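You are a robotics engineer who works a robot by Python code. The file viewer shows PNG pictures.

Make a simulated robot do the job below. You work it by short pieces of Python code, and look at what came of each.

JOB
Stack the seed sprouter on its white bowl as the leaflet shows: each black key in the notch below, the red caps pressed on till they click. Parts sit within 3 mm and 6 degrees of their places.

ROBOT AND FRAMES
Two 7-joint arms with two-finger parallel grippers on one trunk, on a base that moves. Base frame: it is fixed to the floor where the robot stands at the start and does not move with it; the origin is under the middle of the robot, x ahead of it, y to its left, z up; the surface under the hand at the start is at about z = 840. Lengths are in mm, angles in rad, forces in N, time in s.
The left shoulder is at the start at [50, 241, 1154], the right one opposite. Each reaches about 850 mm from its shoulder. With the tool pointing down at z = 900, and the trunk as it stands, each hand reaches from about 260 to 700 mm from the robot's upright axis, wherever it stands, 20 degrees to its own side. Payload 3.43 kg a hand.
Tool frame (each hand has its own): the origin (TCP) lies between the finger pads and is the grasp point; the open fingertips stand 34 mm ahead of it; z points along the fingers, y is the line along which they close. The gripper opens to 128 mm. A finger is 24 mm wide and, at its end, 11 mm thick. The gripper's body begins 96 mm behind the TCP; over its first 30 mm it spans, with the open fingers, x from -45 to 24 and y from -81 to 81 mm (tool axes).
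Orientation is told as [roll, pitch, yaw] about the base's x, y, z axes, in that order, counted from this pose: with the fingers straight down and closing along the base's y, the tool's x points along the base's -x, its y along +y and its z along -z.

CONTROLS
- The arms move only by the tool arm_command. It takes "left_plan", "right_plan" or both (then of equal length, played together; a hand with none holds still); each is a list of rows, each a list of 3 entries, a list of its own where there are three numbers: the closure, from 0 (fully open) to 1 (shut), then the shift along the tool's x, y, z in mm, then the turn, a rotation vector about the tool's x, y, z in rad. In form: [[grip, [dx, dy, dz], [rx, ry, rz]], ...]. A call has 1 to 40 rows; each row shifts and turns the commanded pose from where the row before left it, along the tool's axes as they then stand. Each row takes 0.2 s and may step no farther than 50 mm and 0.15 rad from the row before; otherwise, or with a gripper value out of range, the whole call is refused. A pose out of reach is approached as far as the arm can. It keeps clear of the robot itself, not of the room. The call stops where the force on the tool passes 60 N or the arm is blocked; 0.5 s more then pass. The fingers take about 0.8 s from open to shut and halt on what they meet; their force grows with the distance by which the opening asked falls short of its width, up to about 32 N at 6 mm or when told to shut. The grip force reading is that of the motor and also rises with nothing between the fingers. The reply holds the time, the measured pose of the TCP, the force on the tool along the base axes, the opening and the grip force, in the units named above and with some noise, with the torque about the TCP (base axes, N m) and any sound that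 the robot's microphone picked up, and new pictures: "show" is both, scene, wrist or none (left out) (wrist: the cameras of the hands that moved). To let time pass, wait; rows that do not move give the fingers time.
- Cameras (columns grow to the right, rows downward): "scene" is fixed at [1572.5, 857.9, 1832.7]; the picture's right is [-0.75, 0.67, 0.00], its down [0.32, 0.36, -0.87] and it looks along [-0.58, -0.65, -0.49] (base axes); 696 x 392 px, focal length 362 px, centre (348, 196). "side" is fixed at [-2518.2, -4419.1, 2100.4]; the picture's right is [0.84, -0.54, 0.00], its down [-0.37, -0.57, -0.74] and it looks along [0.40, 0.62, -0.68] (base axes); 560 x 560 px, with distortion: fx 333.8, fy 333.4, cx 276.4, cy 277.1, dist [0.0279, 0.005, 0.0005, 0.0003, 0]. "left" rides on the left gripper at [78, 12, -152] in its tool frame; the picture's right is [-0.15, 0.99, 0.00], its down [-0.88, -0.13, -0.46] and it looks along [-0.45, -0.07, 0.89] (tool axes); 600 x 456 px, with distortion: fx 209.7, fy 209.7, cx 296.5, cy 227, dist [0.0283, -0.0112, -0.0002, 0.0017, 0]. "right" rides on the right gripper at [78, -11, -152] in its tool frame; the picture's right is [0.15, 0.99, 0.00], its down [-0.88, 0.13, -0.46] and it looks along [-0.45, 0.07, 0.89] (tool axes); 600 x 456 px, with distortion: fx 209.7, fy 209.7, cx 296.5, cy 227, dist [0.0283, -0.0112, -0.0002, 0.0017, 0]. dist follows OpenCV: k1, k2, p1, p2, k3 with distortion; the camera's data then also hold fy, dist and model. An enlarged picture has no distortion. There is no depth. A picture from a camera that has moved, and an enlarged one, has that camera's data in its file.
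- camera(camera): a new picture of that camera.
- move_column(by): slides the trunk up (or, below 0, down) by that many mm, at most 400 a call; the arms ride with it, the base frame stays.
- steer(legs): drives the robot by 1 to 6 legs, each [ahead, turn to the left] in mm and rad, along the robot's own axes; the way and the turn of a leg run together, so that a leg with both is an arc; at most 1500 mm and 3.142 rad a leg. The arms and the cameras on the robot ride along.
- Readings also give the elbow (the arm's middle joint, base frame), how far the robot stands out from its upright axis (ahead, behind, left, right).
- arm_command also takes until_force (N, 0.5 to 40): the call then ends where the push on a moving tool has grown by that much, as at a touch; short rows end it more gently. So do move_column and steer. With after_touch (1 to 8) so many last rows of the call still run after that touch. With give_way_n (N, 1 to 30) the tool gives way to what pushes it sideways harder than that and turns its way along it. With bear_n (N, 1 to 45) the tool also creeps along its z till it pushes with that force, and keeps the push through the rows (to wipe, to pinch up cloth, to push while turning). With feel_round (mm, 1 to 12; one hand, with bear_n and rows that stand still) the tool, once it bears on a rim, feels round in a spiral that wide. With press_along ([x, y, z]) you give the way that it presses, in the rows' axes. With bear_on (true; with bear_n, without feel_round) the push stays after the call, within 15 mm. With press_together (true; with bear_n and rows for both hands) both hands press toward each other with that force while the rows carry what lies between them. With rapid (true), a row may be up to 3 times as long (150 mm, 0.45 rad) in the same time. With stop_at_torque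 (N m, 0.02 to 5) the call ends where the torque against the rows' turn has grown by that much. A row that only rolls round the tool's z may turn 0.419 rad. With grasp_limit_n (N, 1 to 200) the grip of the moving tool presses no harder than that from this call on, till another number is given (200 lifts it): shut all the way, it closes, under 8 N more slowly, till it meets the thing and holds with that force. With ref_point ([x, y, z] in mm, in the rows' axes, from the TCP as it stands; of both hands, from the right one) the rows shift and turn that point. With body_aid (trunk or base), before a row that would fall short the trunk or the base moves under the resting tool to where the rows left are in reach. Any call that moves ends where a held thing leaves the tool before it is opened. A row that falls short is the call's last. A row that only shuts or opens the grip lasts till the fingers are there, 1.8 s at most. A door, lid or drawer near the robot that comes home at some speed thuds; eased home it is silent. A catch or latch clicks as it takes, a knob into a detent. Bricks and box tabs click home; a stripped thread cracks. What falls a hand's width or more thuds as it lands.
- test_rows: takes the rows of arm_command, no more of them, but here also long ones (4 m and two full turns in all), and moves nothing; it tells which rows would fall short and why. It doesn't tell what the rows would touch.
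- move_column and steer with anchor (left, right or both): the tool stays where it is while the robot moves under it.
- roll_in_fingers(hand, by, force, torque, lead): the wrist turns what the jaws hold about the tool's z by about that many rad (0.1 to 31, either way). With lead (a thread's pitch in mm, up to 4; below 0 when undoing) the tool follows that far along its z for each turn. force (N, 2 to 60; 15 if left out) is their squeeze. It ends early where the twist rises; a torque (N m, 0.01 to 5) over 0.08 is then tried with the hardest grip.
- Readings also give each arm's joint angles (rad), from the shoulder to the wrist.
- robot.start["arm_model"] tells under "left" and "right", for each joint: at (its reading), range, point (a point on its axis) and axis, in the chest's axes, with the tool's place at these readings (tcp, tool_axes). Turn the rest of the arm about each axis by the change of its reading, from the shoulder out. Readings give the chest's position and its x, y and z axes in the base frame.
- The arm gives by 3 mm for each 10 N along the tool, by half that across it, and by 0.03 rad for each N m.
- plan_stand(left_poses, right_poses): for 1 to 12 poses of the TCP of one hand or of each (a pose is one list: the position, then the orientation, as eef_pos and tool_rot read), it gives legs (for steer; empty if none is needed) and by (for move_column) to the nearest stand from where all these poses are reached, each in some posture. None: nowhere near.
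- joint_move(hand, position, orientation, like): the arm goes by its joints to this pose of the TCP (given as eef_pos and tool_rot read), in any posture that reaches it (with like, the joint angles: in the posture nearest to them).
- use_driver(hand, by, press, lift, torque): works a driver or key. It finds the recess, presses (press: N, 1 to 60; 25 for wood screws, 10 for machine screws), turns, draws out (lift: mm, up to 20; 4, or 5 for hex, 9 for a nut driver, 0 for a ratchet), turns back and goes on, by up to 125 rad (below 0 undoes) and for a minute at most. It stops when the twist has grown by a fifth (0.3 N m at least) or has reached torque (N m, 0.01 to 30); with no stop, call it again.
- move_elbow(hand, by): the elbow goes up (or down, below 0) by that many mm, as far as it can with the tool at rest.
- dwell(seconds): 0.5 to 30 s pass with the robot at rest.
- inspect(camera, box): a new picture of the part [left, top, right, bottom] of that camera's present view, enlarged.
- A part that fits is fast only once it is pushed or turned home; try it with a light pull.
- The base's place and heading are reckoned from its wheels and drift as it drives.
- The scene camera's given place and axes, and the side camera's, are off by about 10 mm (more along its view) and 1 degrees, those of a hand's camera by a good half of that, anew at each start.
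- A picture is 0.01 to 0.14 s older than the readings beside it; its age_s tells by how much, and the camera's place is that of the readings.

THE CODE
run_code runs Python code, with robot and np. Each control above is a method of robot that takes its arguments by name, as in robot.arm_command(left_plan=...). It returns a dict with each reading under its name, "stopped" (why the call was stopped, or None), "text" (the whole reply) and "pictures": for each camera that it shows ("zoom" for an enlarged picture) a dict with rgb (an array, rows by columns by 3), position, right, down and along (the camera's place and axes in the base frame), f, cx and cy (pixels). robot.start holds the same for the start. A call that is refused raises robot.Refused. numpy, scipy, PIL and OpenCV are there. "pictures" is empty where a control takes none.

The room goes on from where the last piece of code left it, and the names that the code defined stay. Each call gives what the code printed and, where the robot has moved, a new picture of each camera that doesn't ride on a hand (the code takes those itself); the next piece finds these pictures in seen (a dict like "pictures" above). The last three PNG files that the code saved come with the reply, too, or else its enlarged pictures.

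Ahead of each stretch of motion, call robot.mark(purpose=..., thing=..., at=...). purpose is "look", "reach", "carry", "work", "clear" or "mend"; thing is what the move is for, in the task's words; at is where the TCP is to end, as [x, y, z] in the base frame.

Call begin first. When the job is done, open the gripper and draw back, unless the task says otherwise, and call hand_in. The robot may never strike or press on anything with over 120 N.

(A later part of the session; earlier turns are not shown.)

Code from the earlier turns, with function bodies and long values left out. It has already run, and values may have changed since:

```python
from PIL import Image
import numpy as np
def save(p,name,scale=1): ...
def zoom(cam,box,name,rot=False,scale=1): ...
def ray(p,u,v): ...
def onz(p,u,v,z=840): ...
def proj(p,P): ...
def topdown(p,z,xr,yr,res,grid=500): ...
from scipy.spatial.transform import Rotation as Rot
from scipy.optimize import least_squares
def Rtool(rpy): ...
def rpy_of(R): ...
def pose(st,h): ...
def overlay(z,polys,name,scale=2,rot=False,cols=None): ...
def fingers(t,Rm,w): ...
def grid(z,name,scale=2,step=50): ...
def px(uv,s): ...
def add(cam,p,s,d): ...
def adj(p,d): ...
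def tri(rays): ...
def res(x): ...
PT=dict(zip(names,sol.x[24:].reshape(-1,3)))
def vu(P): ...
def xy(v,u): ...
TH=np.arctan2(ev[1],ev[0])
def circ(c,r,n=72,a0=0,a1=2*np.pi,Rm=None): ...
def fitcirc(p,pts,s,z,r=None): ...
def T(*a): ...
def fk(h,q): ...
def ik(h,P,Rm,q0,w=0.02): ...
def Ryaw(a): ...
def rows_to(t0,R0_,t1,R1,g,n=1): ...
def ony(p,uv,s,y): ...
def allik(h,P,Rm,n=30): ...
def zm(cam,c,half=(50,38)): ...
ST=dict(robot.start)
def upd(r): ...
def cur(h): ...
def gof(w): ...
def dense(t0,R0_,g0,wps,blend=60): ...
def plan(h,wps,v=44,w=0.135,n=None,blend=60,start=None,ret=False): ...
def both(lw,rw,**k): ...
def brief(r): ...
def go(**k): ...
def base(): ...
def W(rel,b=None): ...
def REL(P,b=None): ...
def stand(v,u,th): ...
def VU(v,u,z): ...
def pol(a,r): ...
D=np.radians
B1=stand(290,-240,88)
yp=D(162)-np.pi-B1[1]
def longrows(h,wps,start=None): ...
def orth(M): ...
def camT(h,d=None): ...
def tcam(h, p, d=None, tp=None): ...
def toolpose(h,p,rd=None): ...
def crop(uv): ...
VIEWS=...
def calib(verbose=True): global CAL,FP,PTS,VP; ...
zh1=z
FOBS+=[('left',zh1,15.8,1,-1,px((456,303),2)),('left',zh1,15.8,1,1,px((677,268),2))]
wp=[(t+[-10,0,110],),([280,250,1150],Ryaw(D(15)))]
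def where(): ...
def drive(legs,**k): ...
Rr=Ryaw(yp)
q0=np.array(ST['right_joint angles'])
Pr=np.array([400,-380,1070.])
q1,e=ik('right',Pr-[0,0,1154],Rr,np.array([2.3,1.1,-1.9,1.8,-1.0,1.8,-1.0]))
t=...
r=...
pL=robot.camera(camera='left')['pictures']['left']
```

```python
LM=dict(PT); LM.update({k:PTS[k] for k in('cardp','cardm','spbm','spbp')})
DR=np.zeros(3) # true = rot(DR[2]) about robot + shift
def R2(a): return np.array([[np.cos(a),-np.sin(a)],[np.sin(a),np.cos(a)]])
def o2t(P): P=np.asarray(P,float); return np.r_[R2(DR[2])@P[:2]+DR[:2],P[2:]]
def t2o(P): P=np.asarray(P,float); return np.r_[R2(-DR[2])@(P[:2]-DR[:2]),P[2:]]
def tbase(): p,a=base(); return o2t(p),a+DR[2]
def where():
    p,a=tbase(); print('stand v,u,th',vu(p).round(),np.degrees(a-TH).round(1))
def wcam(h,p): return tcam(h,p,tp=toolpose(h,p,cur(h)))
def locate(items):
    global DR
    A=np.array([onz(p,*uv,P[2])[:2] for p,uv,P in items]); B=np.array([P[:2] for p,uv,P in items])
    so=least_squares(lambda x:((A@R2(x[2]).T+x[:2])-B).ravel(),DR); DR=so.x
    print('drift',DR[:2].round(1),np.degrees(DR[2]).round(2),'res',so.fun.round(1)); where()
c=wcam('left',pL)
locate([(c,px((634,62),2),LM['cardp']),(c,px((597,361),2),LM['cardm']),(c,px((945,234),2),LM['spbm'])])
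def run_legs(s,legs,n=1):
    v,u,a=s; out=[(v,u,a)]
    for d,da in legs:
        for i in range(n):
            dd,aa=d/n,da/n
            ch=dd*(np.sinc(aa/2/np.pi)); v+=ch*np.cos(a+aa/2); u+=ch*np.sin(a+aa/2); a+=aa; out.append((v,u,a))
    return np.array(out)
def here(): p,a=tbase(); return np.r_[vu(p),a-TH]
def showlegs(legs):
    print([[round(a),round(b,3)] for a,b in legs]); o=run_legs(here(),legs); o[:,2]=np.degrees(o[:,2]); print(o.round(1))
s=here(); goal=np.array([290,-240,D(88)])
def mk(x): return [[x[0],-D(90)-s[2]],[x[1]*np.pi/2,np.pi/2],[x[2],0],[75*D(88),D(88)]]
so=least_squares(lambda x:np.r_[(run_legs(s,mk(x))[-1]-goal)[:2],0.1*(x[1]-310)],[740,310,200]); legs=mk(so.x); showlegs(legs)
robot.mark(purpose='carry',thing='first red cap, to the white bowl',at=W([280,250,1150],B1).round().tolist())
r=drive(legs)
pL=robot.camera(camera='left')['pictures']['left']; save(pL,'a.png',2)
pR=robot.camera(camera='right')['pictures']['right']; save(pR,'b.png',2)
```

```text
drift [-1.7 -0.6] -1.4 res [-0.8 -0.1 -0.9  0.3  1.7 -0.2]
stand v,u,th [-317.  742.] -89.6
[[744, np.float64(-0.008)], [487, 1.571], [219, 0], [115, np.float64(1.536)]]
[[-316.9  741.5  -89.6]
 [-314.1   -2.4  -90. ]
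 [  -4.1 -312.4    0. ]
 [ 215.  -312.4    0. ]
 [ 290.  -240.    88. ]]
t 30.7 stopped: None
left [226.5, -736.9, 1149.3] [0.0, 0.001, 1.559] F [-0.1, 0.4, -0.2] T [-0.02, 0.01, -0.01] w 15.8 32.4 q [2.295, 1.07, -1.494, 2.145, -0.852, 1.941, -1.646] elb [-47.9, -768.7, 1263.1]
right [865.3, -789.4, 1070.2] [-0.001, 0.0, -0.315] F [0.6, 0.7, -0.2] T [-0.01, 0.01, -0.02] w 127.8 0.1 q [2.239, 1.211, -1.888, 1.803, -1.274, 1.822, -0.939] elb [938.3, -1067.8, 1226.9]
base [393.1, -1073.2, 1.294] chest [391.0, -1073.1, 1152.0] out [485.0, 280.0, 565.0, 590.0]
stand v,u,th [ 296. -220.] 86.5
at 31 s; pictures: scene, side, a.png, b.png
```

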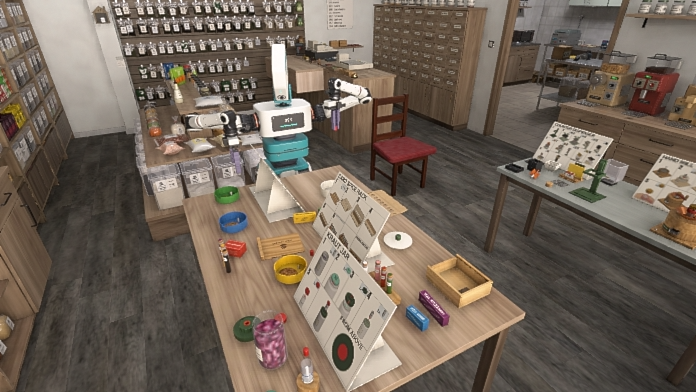

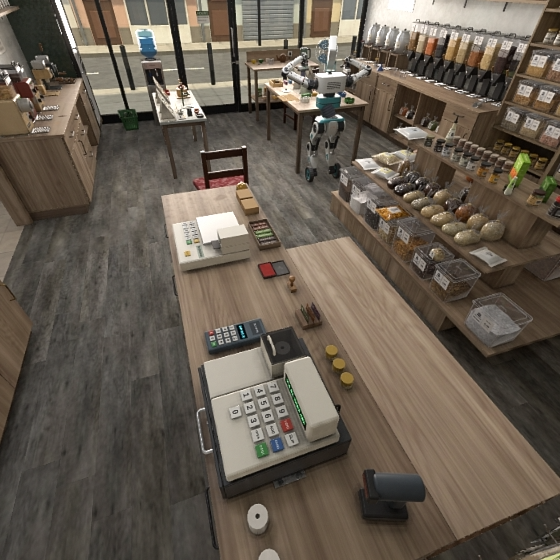

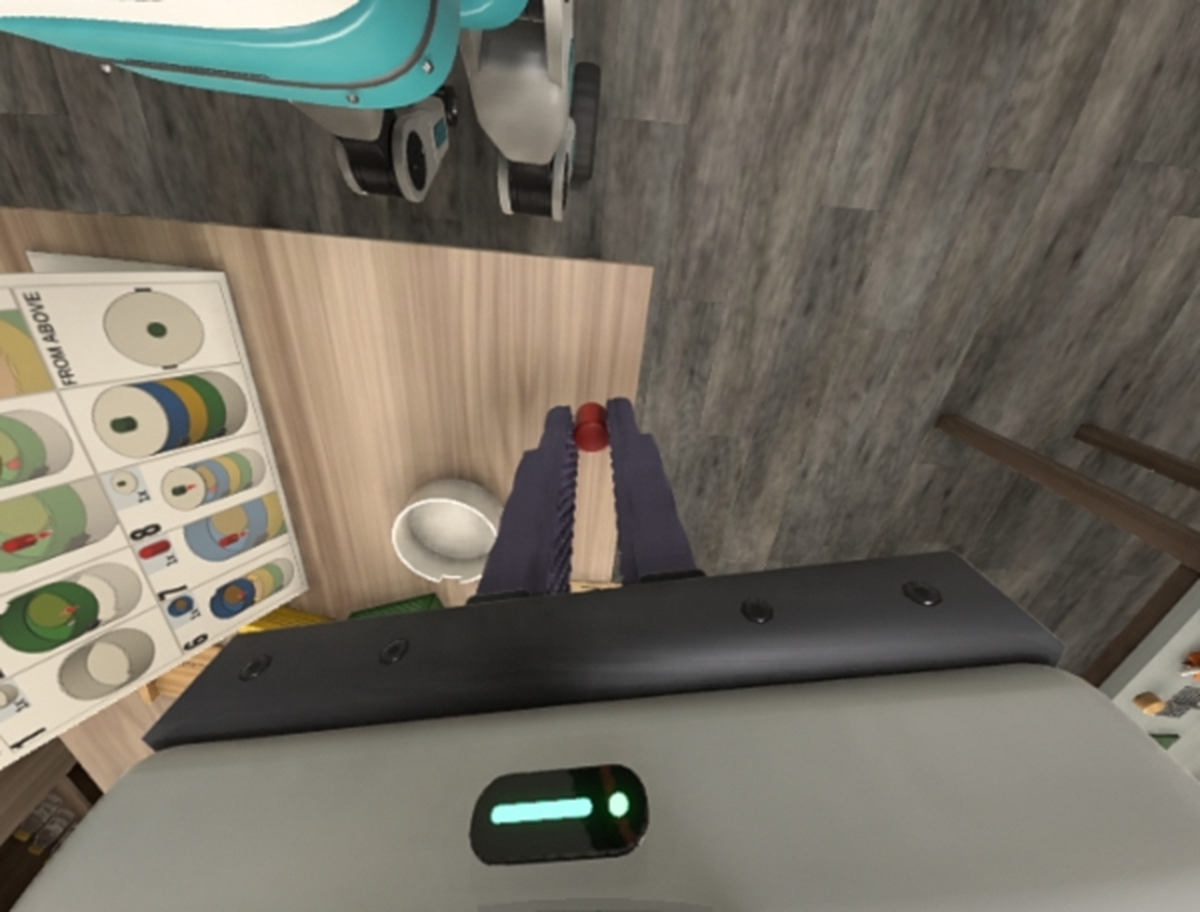

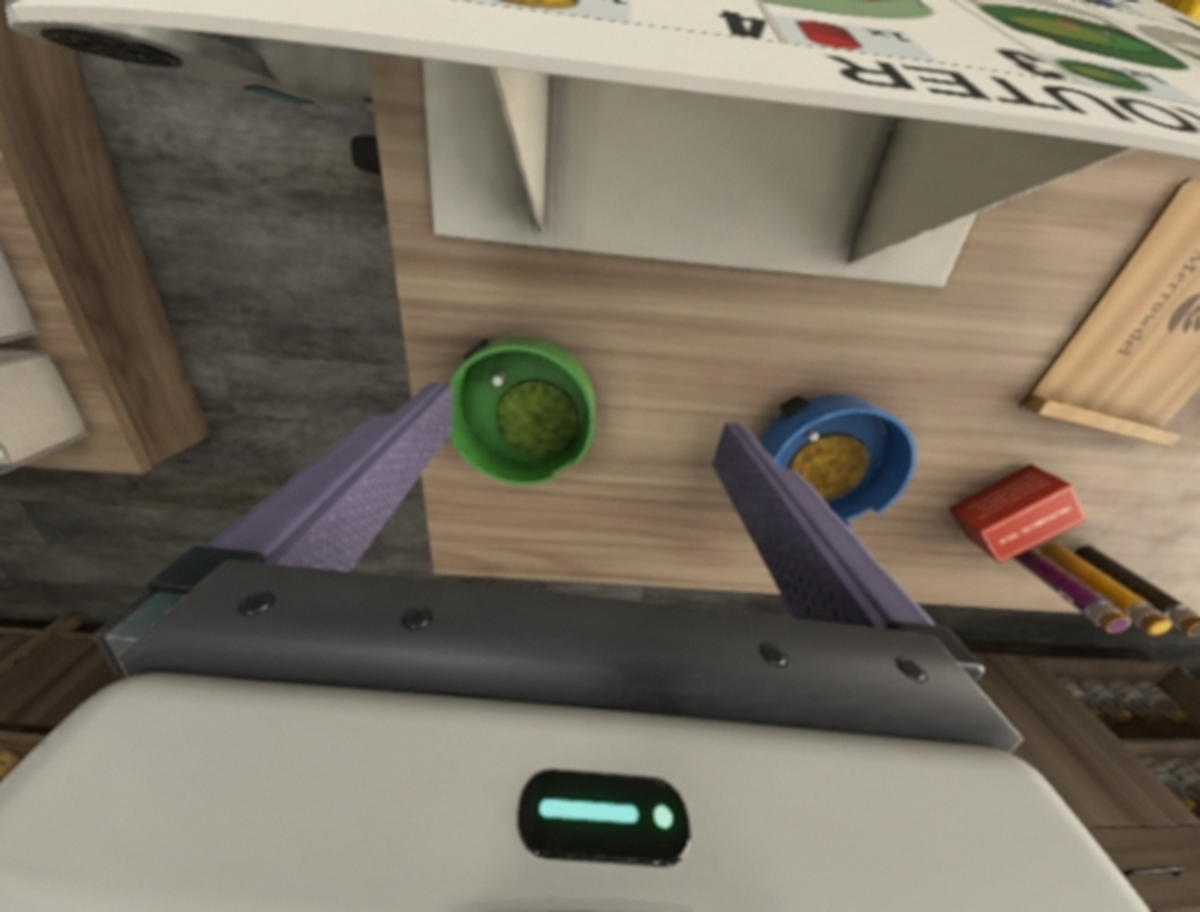

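```python
cl=wcam('left',pL);cr=wcam('right',pR)
locate([(cl,px((653,266),2),LM['c2']),(cl,px((223,271),2),LM['sprBR']),(cr,px((434,573),2),LM['c1']),(cr,px((434,234),2),LM['sprbR'])])
print('right tcp',vu(o2t(cur('right')[0])),'cam',vu(o2t(cr['position'])))
VIEWS['R3']=('right',toolpose('right',pR,cur('right'))); VIEWS['L3']=('left',toolpose('left',pL,cur('left')))
zg0=zm('right',(261,205),(56,43)); grid(zg0,'a.png',2)
zbl0=zm('right',(420,228),(56,43))
z=robot.inspect(camera='left',box=[0,125,170,385])['pictures']['zoom']; Image.fromarray(np.rot90(np.asarray(z['rgb']).astype(np.uint8),-1)).resize((1100,1450),Image.LANCZOS).save('b.png')
zbw0=zm('left',(224,266)); grid(zbw0,'c.png',2)
```

```text
drift [-33.1 -18.3] 0.31 res [-1.1 -0.2 -0.1 -0.6  0.1 -1.2  1.2  2. ]
stand v,u,th [ 298. -225.] 88.2
right tcp [ 687.429  164.655 1070.2  ] cam [ 606.043  161.821 1222.795]
at 31 s; pictures: a.png, b.png, c.png
```

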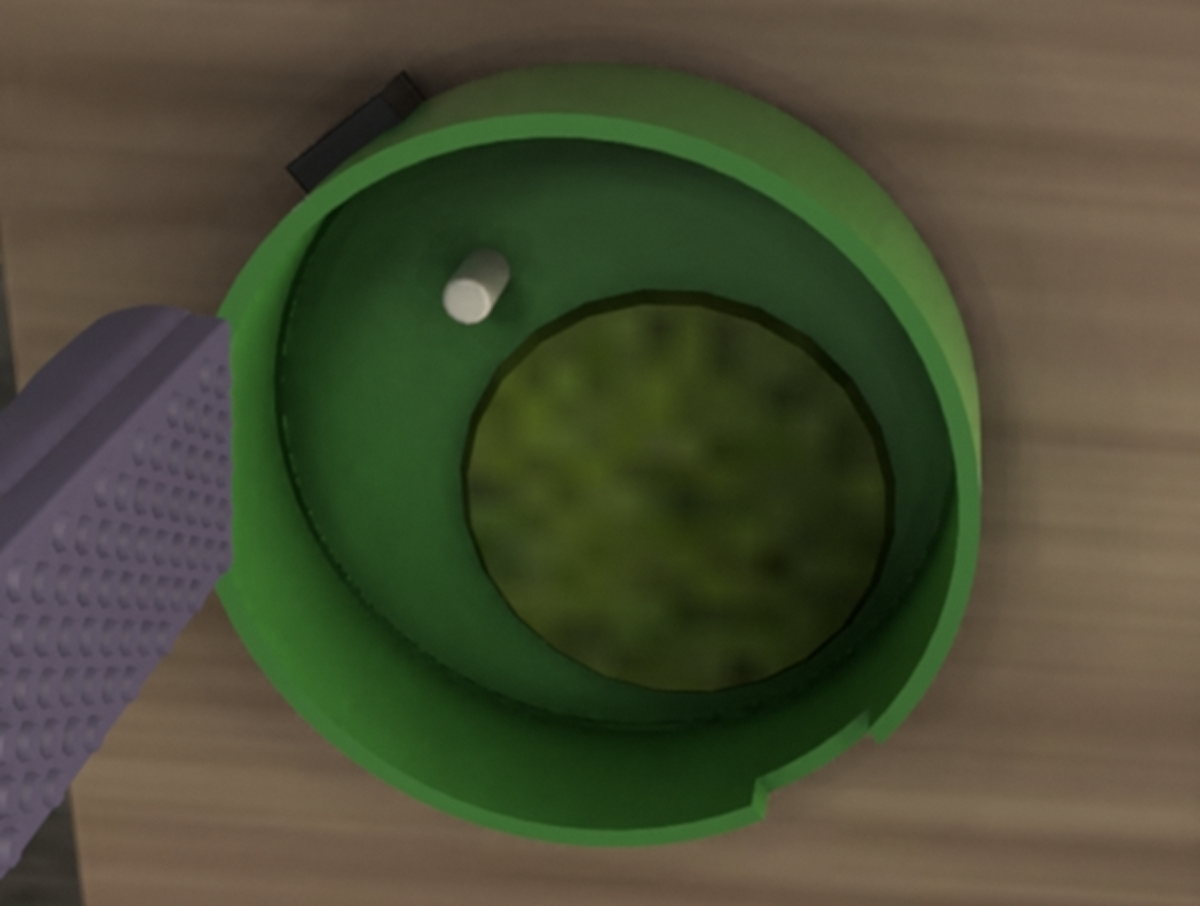

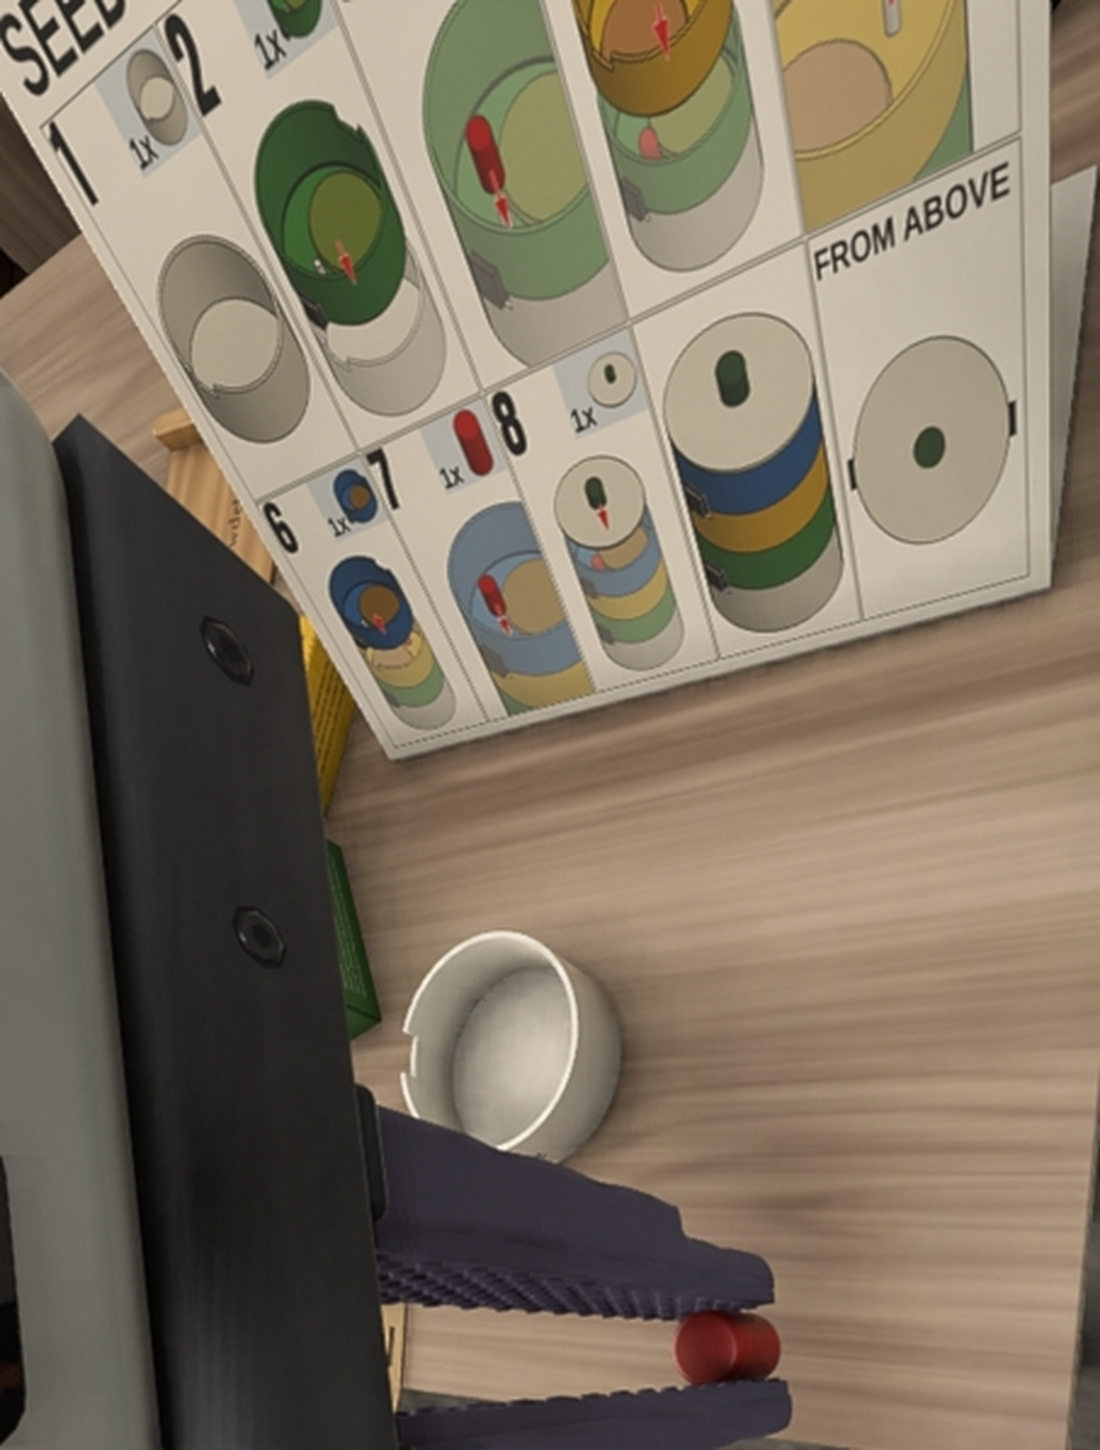

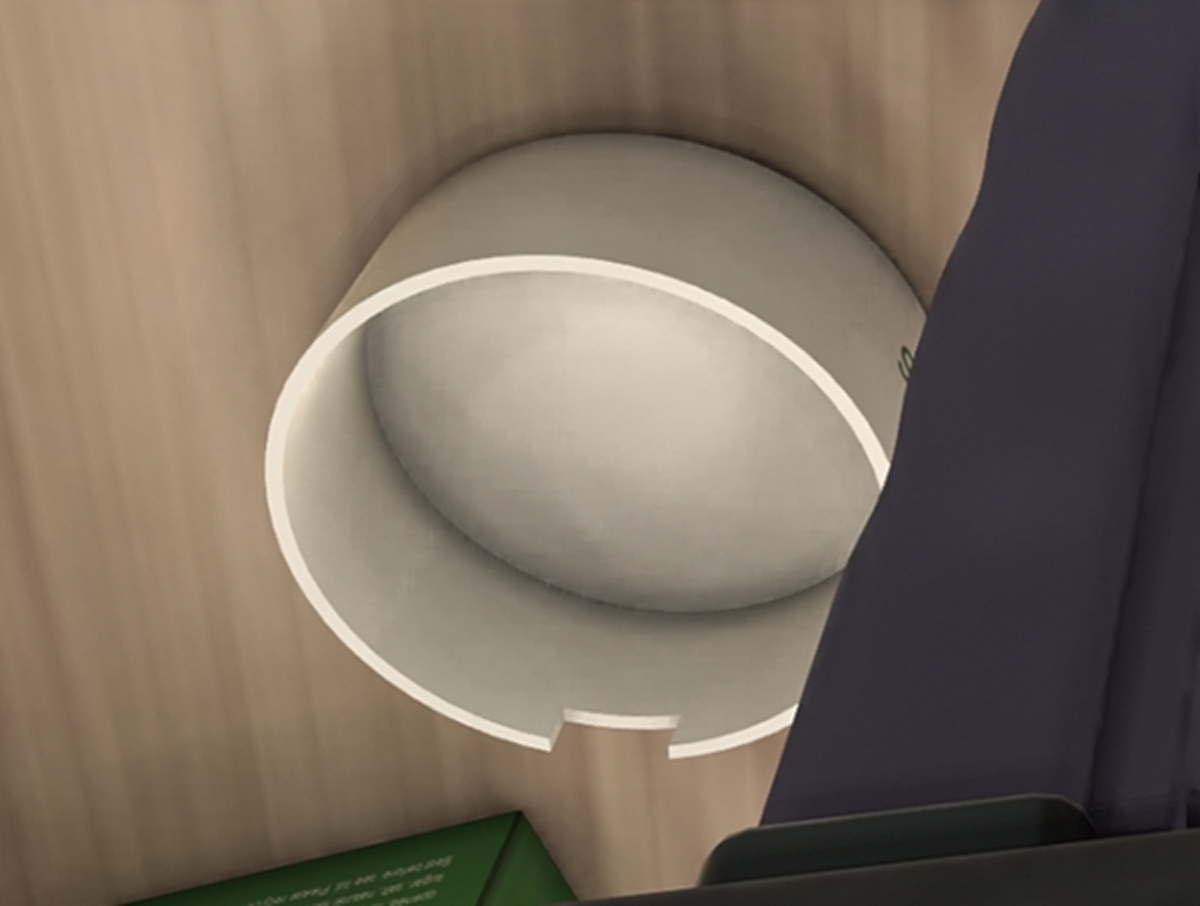

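```python
from scipy import ndimage as ndi
def edges(z,P,Pn,rng_px,sig=1.0):
    im=ndi.gaussian_filter(np.asarray(z['rgb']).astype(np.float32),(sig,sig,0))
    uv=proj(z,P); tg=proj(z,Pn)-uv; tg/=np.linalg.norm(tg,axis=1)[:,None]; nr=np.c_[-tg[:,1],tg[:,0]]
    s=np.arange(-rng_px-1,rng_px+1.01,0.25)
    prof=0
    for k in(-2,0,2):
        X=uv[:,None,:]+nr[:,None,:]*s[None,:,None]+tg[:,None,:]*k
        prof=prof+np.stack([ndi.map_coordinates(im[...,c],[X[...,1],X[...,0]],order=1,mode='nearest') for c in range(3)],-1)/3
    g=np.linalg.norm(prof[:,8:]-prof[:,:-8],axis=-1)/2; sc=s[4:-4]
    i=g.argmax(1); gm=g.max(1); ok=(i>0)&(i<len(sc)-1)&(gm>2.0)
    H,Wd=im.shape[:2]; ok&=(uv[:,0]>4)&(uv[:,0]<Wd-5)&(uv[:,1]>4)&(uv[:,1]<H-5)
    wgt=np.clip(g-0.7*gm[:,None],0,None)*(np.abs(np.arange(len(sc))[None]-i[:,None])<8); off=(wgt*sc).sum(1)/(wgt.sum(1)+1e-9)
    return uv+nr*off[:,None],nr,ok
def rimpts(x,rads,da=0,n=120):
    a=np.linspace(0,2*np.pi,n,endpoint=False)+da; Rm=Rot.from_rotvec([x[3],x[4],0]).as_matrix()
    return np.vstack([np.c_[r*np.cos(a),r*np.sin(a),0*a]@Rm.T+x[:3] for r in rads])
RO,RI=65.,62.
def fitrim(zs,x0,free=(0,1,2),rads=None,steps=(6,4,2.5,2),quiet=False):
    if isinstance(zs,dict): zs=[zs]
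    rads=rads or (RO,RI); x=np.r_[x0,np.zeros(5-len(x0))].astype(float); free=list(free)
    for k in steps:
        E=[edges(z,rimpts(x,rads),rimpts(x,rads,0.01),k) for z in zs]
        def f(y):
            xx=x.copy(); xx[free]=y
            return np.concatenate([((proj(z,rimpts(xx,rads))-e[0])*e[1]).sum(1)[e[2]] for z,e in zip(zs,E)])
        so=least_squares(f,x[free],loss='cauchy',f_scale=0.4,x_scale='jac'); x[free]=so.x
    if not quiet: print('rim',x[:3].round(2),'tilt',x[3:].round(4),'n',len(so.fun),'med',np.median(np.abs(so.fun)).round(2))
    return x
def initrim(z,pts,s,z0,r=65.):
    def f(x): return np.array([np.linalg.norm(onz(z,*px(q,s),x[2])[:2]-x[:2])-r for q in pts])
    P=np.array([onz(z,*px(q,s),z0) for q in pts]); so=least_squares(f,P.mean(0)); return so.x
def onpl(z,uv,x):
    Rm=Rot.from_rotvec([x[3],x[4],0]).as_matrix(); o,d=ray(z,*uv); n=Rm[:,2]
    return Rm.T@(o+d*((x[:3]-o)@n)/(d@n)-x[:3])
def angs(z,x,pts,s=2):
    L=np.array([onpl(z,px(q,s),x) for q in pts]); m=L.mean(0)
    print(' pts r',np.linalg.norm(L[:,:2],axis=1).round(1),'dir',np.degrees(np.arctan2(m[1],m[0])).round(2),'width',np.linalg.norm(L[0]-L[1]).round(1)); return np.arctan2(m[1],m[0])
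def rimcurves(x,rads=None): return [circ(x[:3],r,120,Rm=Rot.from_rotvec([x[3],x[4],0]).as_matrix()) for r in (rads or (RO,RI))]
g0=wcam('right',zg0); xg=fitrim(g0,initrim(g0,[(560,113),(980,500),(610,846),(300,715),(300,203),(850,240)],2,884))
ang=angs(g0,xg,[(762,819),(882,742)])
b0=wcam('left',zbw0); xb=fitrim(b0,initrim(b0,[(265,470),(530,255),(400,682),(800,348),(730,745),(330,325)],2,894))
anb=angs(b0,xb,[(550,751),(669,758)])
for zz in (856,858,860):
    xx=xg.copy(); xx[2]=zz; angs(g0,xx,[(287,168),(384,92)])
for zz in (866,869,872):
    xx=xg.copy(); xx[2]=zz; angs(g0,xx,[(467,301),(467,301)])
for zz in (846,849,852):
    xx=xg.copy(); xx[2]=zz; angs(g0,xx,[(488,270),(488,270)])
overlay(g0,rimcurves(xg)+[circ([xg[0],xg[1],zz],r) for zz,r in((845,65),(849,62))],'a.png')
overlay(b0,rimcurves(xb)+[circ([xb[0],xb[1],839],65)],'b.png');
```

```text
rim [ 914.4  -858.56  883.77] tilt [0. 0.] n 194 med 0.49
 pts r [65.2 65.2] dir 26.02 width 26.6
rim [ 444.9  -517.09  889.93] tilt [0. 0.] n 177 med 0.33
 pts r [65.1 65. ] dir 75.72 width 25.6
 pts r [70.3 70. ] dir -153.53 width 21.6
 pts r [70.3 70.1] dir -154.13 width 21.5
 pts r [70.2 70.3] dir -154.74 width 21.3
 pts r [36. 36.] dir -156.05 width 0.0
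 pts r [36.4 36.4] dir -157.79 width 0.0
 pts r [36.9 36.9] dir -159.48 width 0.0
 pts r [35.7 35.7] dir -154.9 width 0.0
 pts r [36.1 36.1] dir -156.58 width 0.0
 pts r [36.5 36.5] dir -158.22 width 0.0
at 31 s; pictures: a.png, b.png
```

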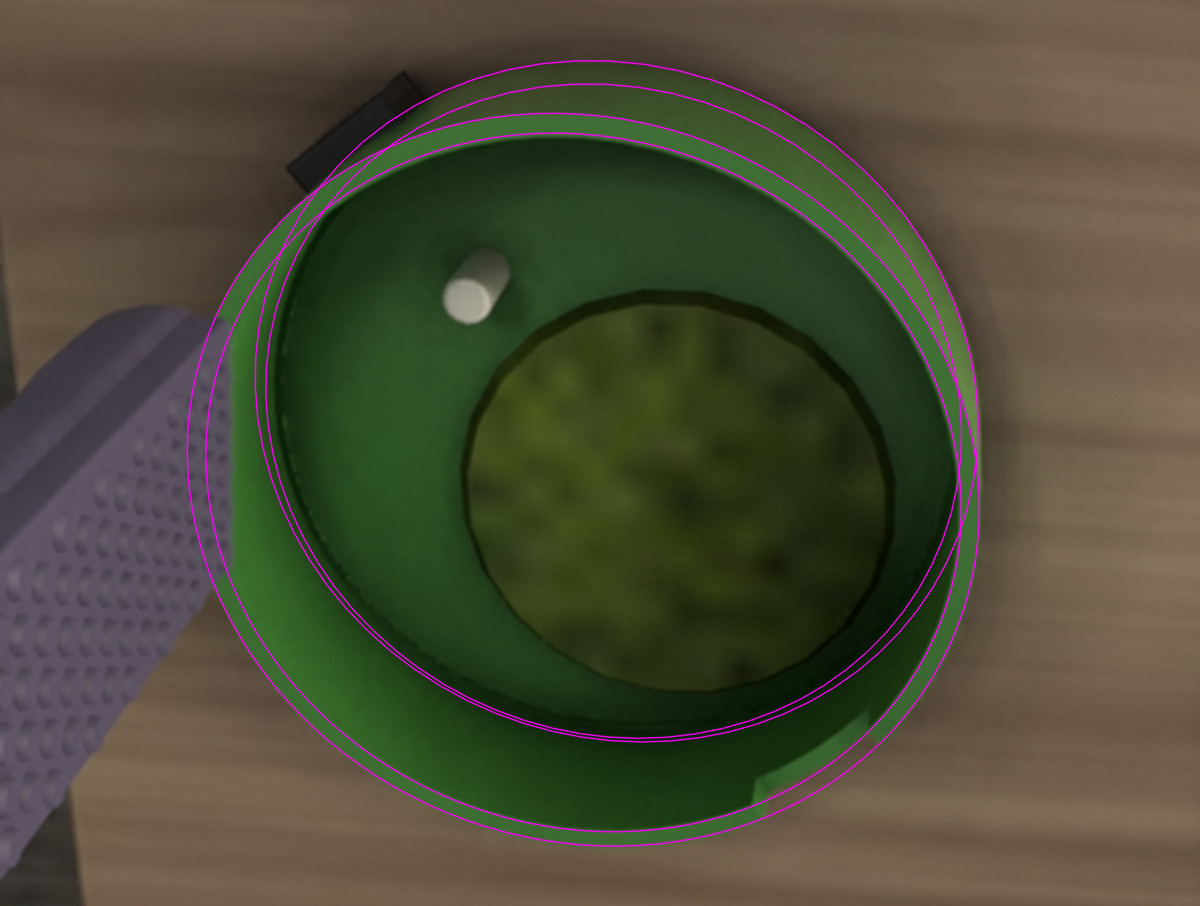

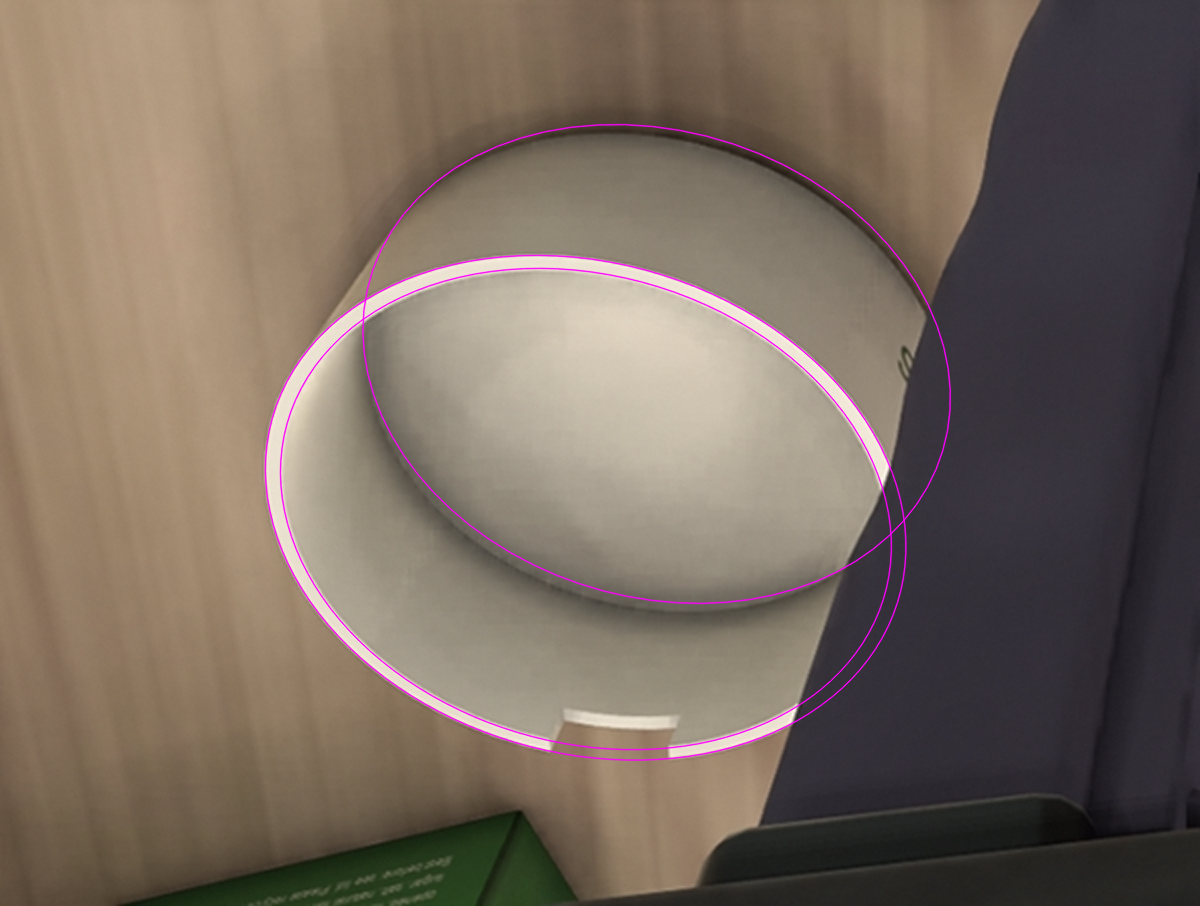

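```python
RI=61.6
def Rx(a): return Ryaw(a-np.pi)   # tool down, tool x toward azimuth a
ga=ang+D(46); gp=np.r_[xg[:2],xg[2]+6]+pol(ga,62.7); Rg=Rx(ga+np.pi/2)
rot=(anb-(ang+np.pi)+np.pi)%(2*np.pi)-np.pi; print('turn',np.degrees(rot))
bp=np.r_[xb[:2],xb[2]+39+6]+pol(ga+rot,62.7); Rb=Rx(ga+rot+np.pi/2)
print(REL(gp),REL(bp),vu(o2t(gp)),vu(o2t(bp)))
wp=[(gp+[0,0,85],Rg,gof(26)),(gp,)]
chk=wp+[(gp+[0,0,300],),((gp+bp)/2*[1,1,0]+[0,0,1195],Rx(ga+rot/2+np.pi/2)),(bp+[0,0,180],Rb),(bp,)]
print(robot.test_rows(right_plan=longrows('right',chk))['text'])
robot.mark(purpose='reach',thing='green tray',at=gp.round().tolist())
rows=plan('right',wp,v=30)
for i,rw in enumerate(rows): rw[0]=gof(26)
print(len(rows))
r=go(right_plan=rows,show='wrist')
pR=r['pictures']['right']; save(pR,'a.png',2)
VIEWS['R4']=('right',toolpose('right',pR,cur('right')))
zg1=robot.inspect(camera='right',box=[120,115,350,305])['pictures']['zoom']
g1=wcam('right',zg1); overlay(g1,rimcurves(xg),'b.png');
```

```text
turn -130.29399177892103
[ 411.584 -445.122  889.774] [506.811  55.851 934.93 ] [756.145 172.06  889.774] [258.388 282.875 934.93 ]
every row is in reach
9
t 32.8 stopped: None
left [226.5, -737.0, 1149.1] [0.0, 0.001, 1.559] F [0.9, 0.0, 0.3] T [0.01, -0.01, -0.01] w 15.8 31.8 q [2.292, 1.073, -1.496, 2.15, -0.857, 1.937, -1.646] elb [-46.4, -768.5, 1266.5]
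right [933.8, -798.1, 889.6] [-0.001, 0.002, -0.314] F [1.0, 0.7, -1.1] T [0.0, 0.03, -0.02] w 26.5 0.1 q [1.911, 1.358, -2.059, 1.763, -1.529, 1.407, -1.148] elb [946.9, -1093.8, 1171.1]
base [393.1, -1073.2, 1.294] chest [390.6, -1073.0, 1155.3] out [479.0, 280.0, 565.0, 602.0]
at 33 s; pictures: scene, side, a.png, b.png
```

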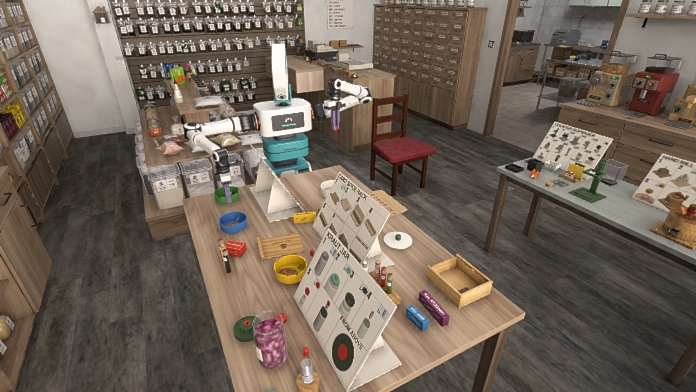

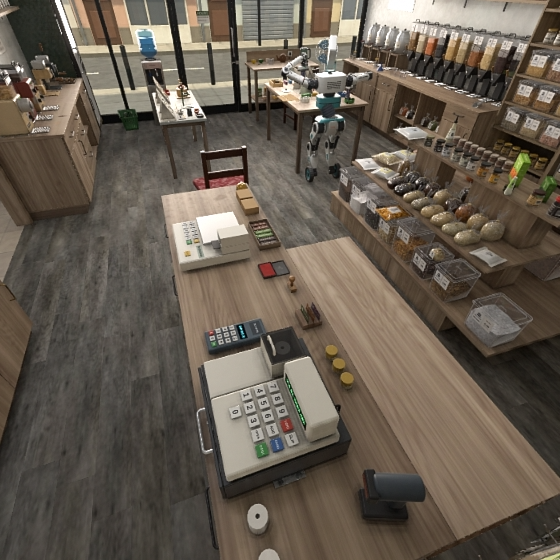

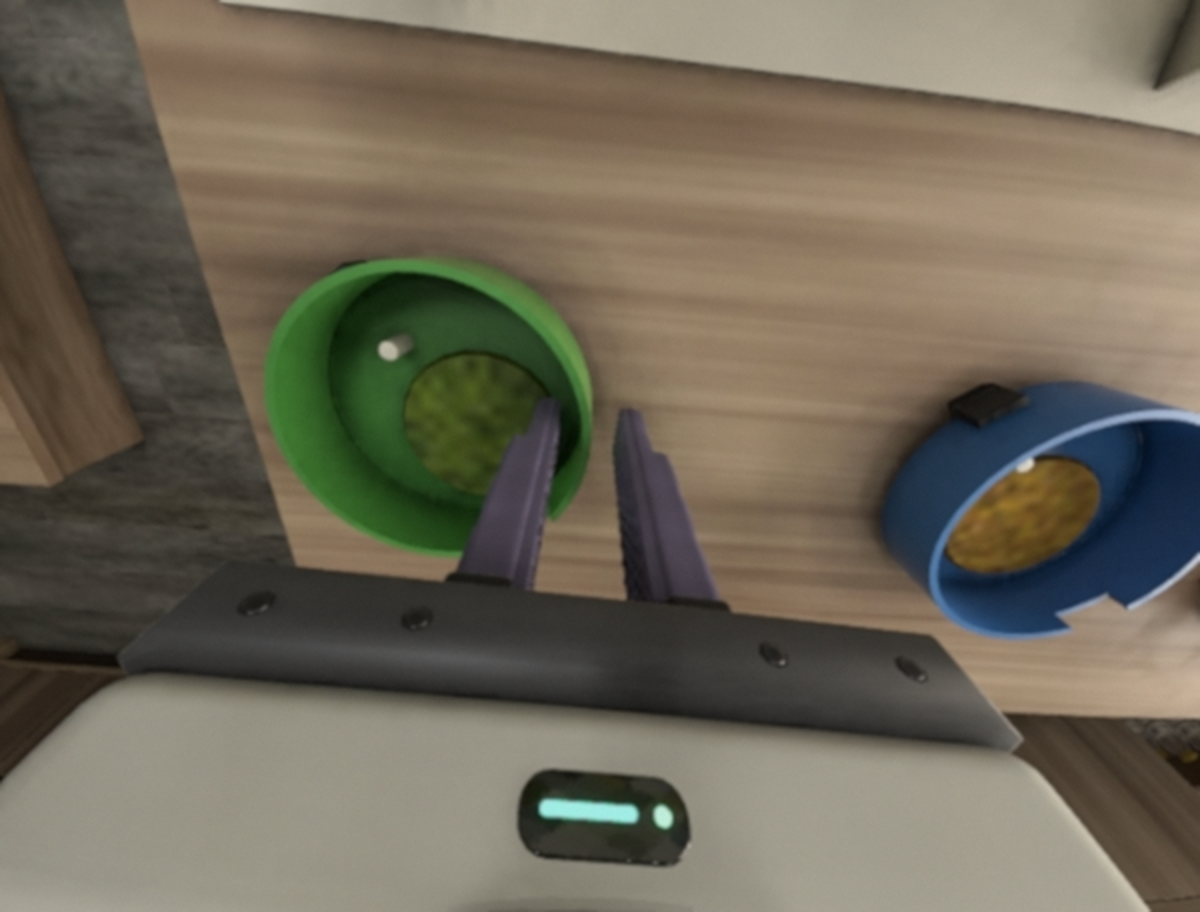

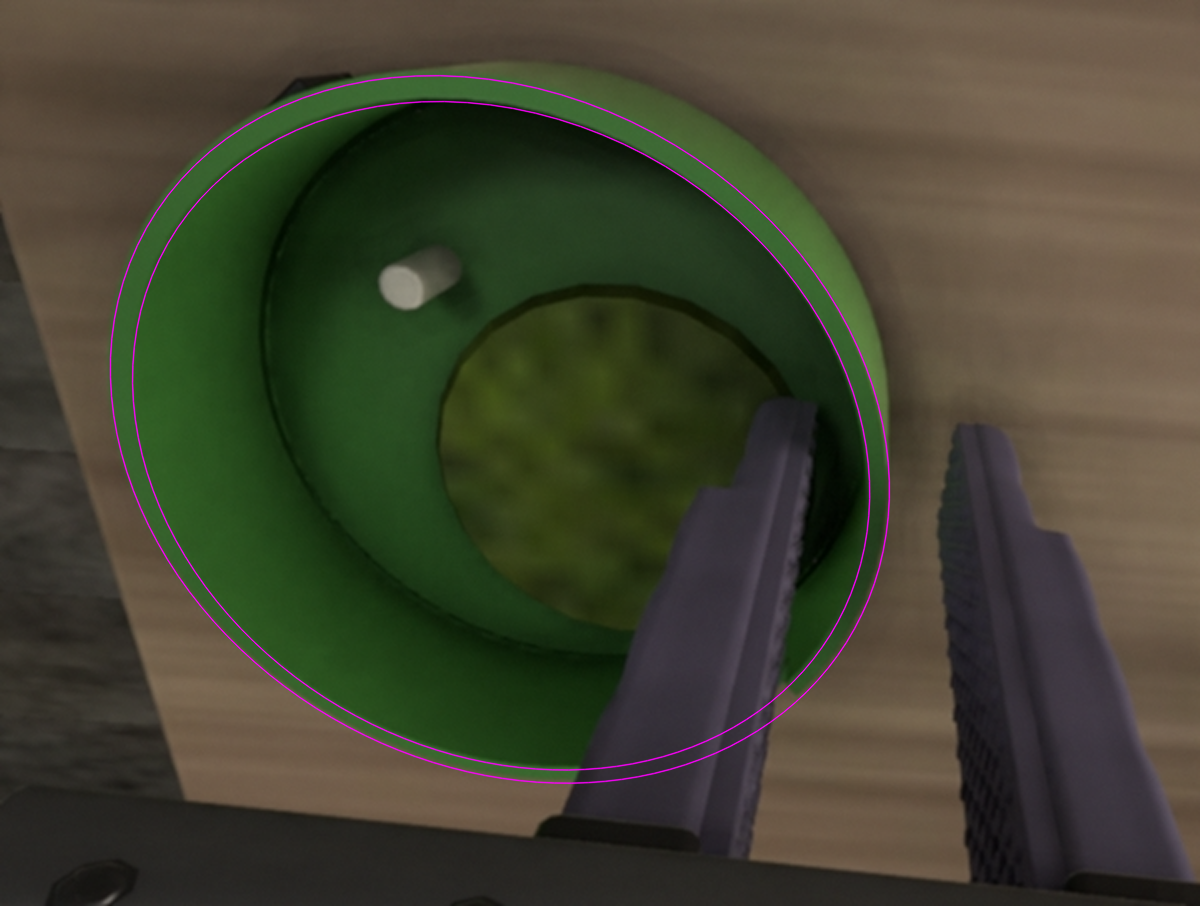

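```python
zbl1=robot.inspect(camera='right',box=[430,180,600,330])['pictures']['zoom']
gt=tcam('right',zg1); t,Rm=cur('right')
xt=fitrim(gt,Rm.T@(xg[:3]-t),free=(0,1,2,3,4),steps=(4,3,2,2))
robot.mark(purpose='carry',thing='green tray',at=bp.round().tolist())
rows=[[1.0,[0,0,0],[0,0,0]]]
r=go(right_plan=rows)
zg2=robot.inspect(camera='right',box=[120,115,350,305])['pictures']['zoom']
xt2=fitrim(tcam('right',zg2),xt,free=(0,1,2,3,4),steps=(6,4,3,2,2))
overlay(tcam('right',zg2),rimcurves(xt2),'a.png'); grid(zbl0,'b.png'); grid(zbl1,'c.png')
```

```text
rim [ -0.2  -64.2    5.67] tilt [-0.003 -0.002] n 213 med 0.21
t 33.6 stopped: None
left [226.4, -737.0, 1149.3] [0.0, 0.001, 1.559] F [0.1, -0.6, -0.4] T [0.01, 0.0, 0.03] w 15.8 32.3 q [2.293, 1.073, -1.496, 2.15, -0.857, 1.937, -1.646] elb [-47.6, -770.3, 1265.9]
right [932.4, -798.1, 890.1] [0.001, 0.002, -0.314] F [-0.9, -0.3, 0.4] T [-0.01, 0.03, 0.0] w 2.6 32.2 q [1.913, 1.36, -2.056, 1.765, -1.529, 1.41, -1.148] elb [946.8, -1094.4, 1172.6]
base [393.1, -1073.2, 1.294] chest [390.4, -1073.1, 1155.3] out [479.0, 280.0, 565.0, 602.0]
rim [ -0.95 -63.08   6.32] tilt [-0.002 -0.001] n 203 med 0.2
at 34 s; pictures: scene, side, a.png, b.png, c.png
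```

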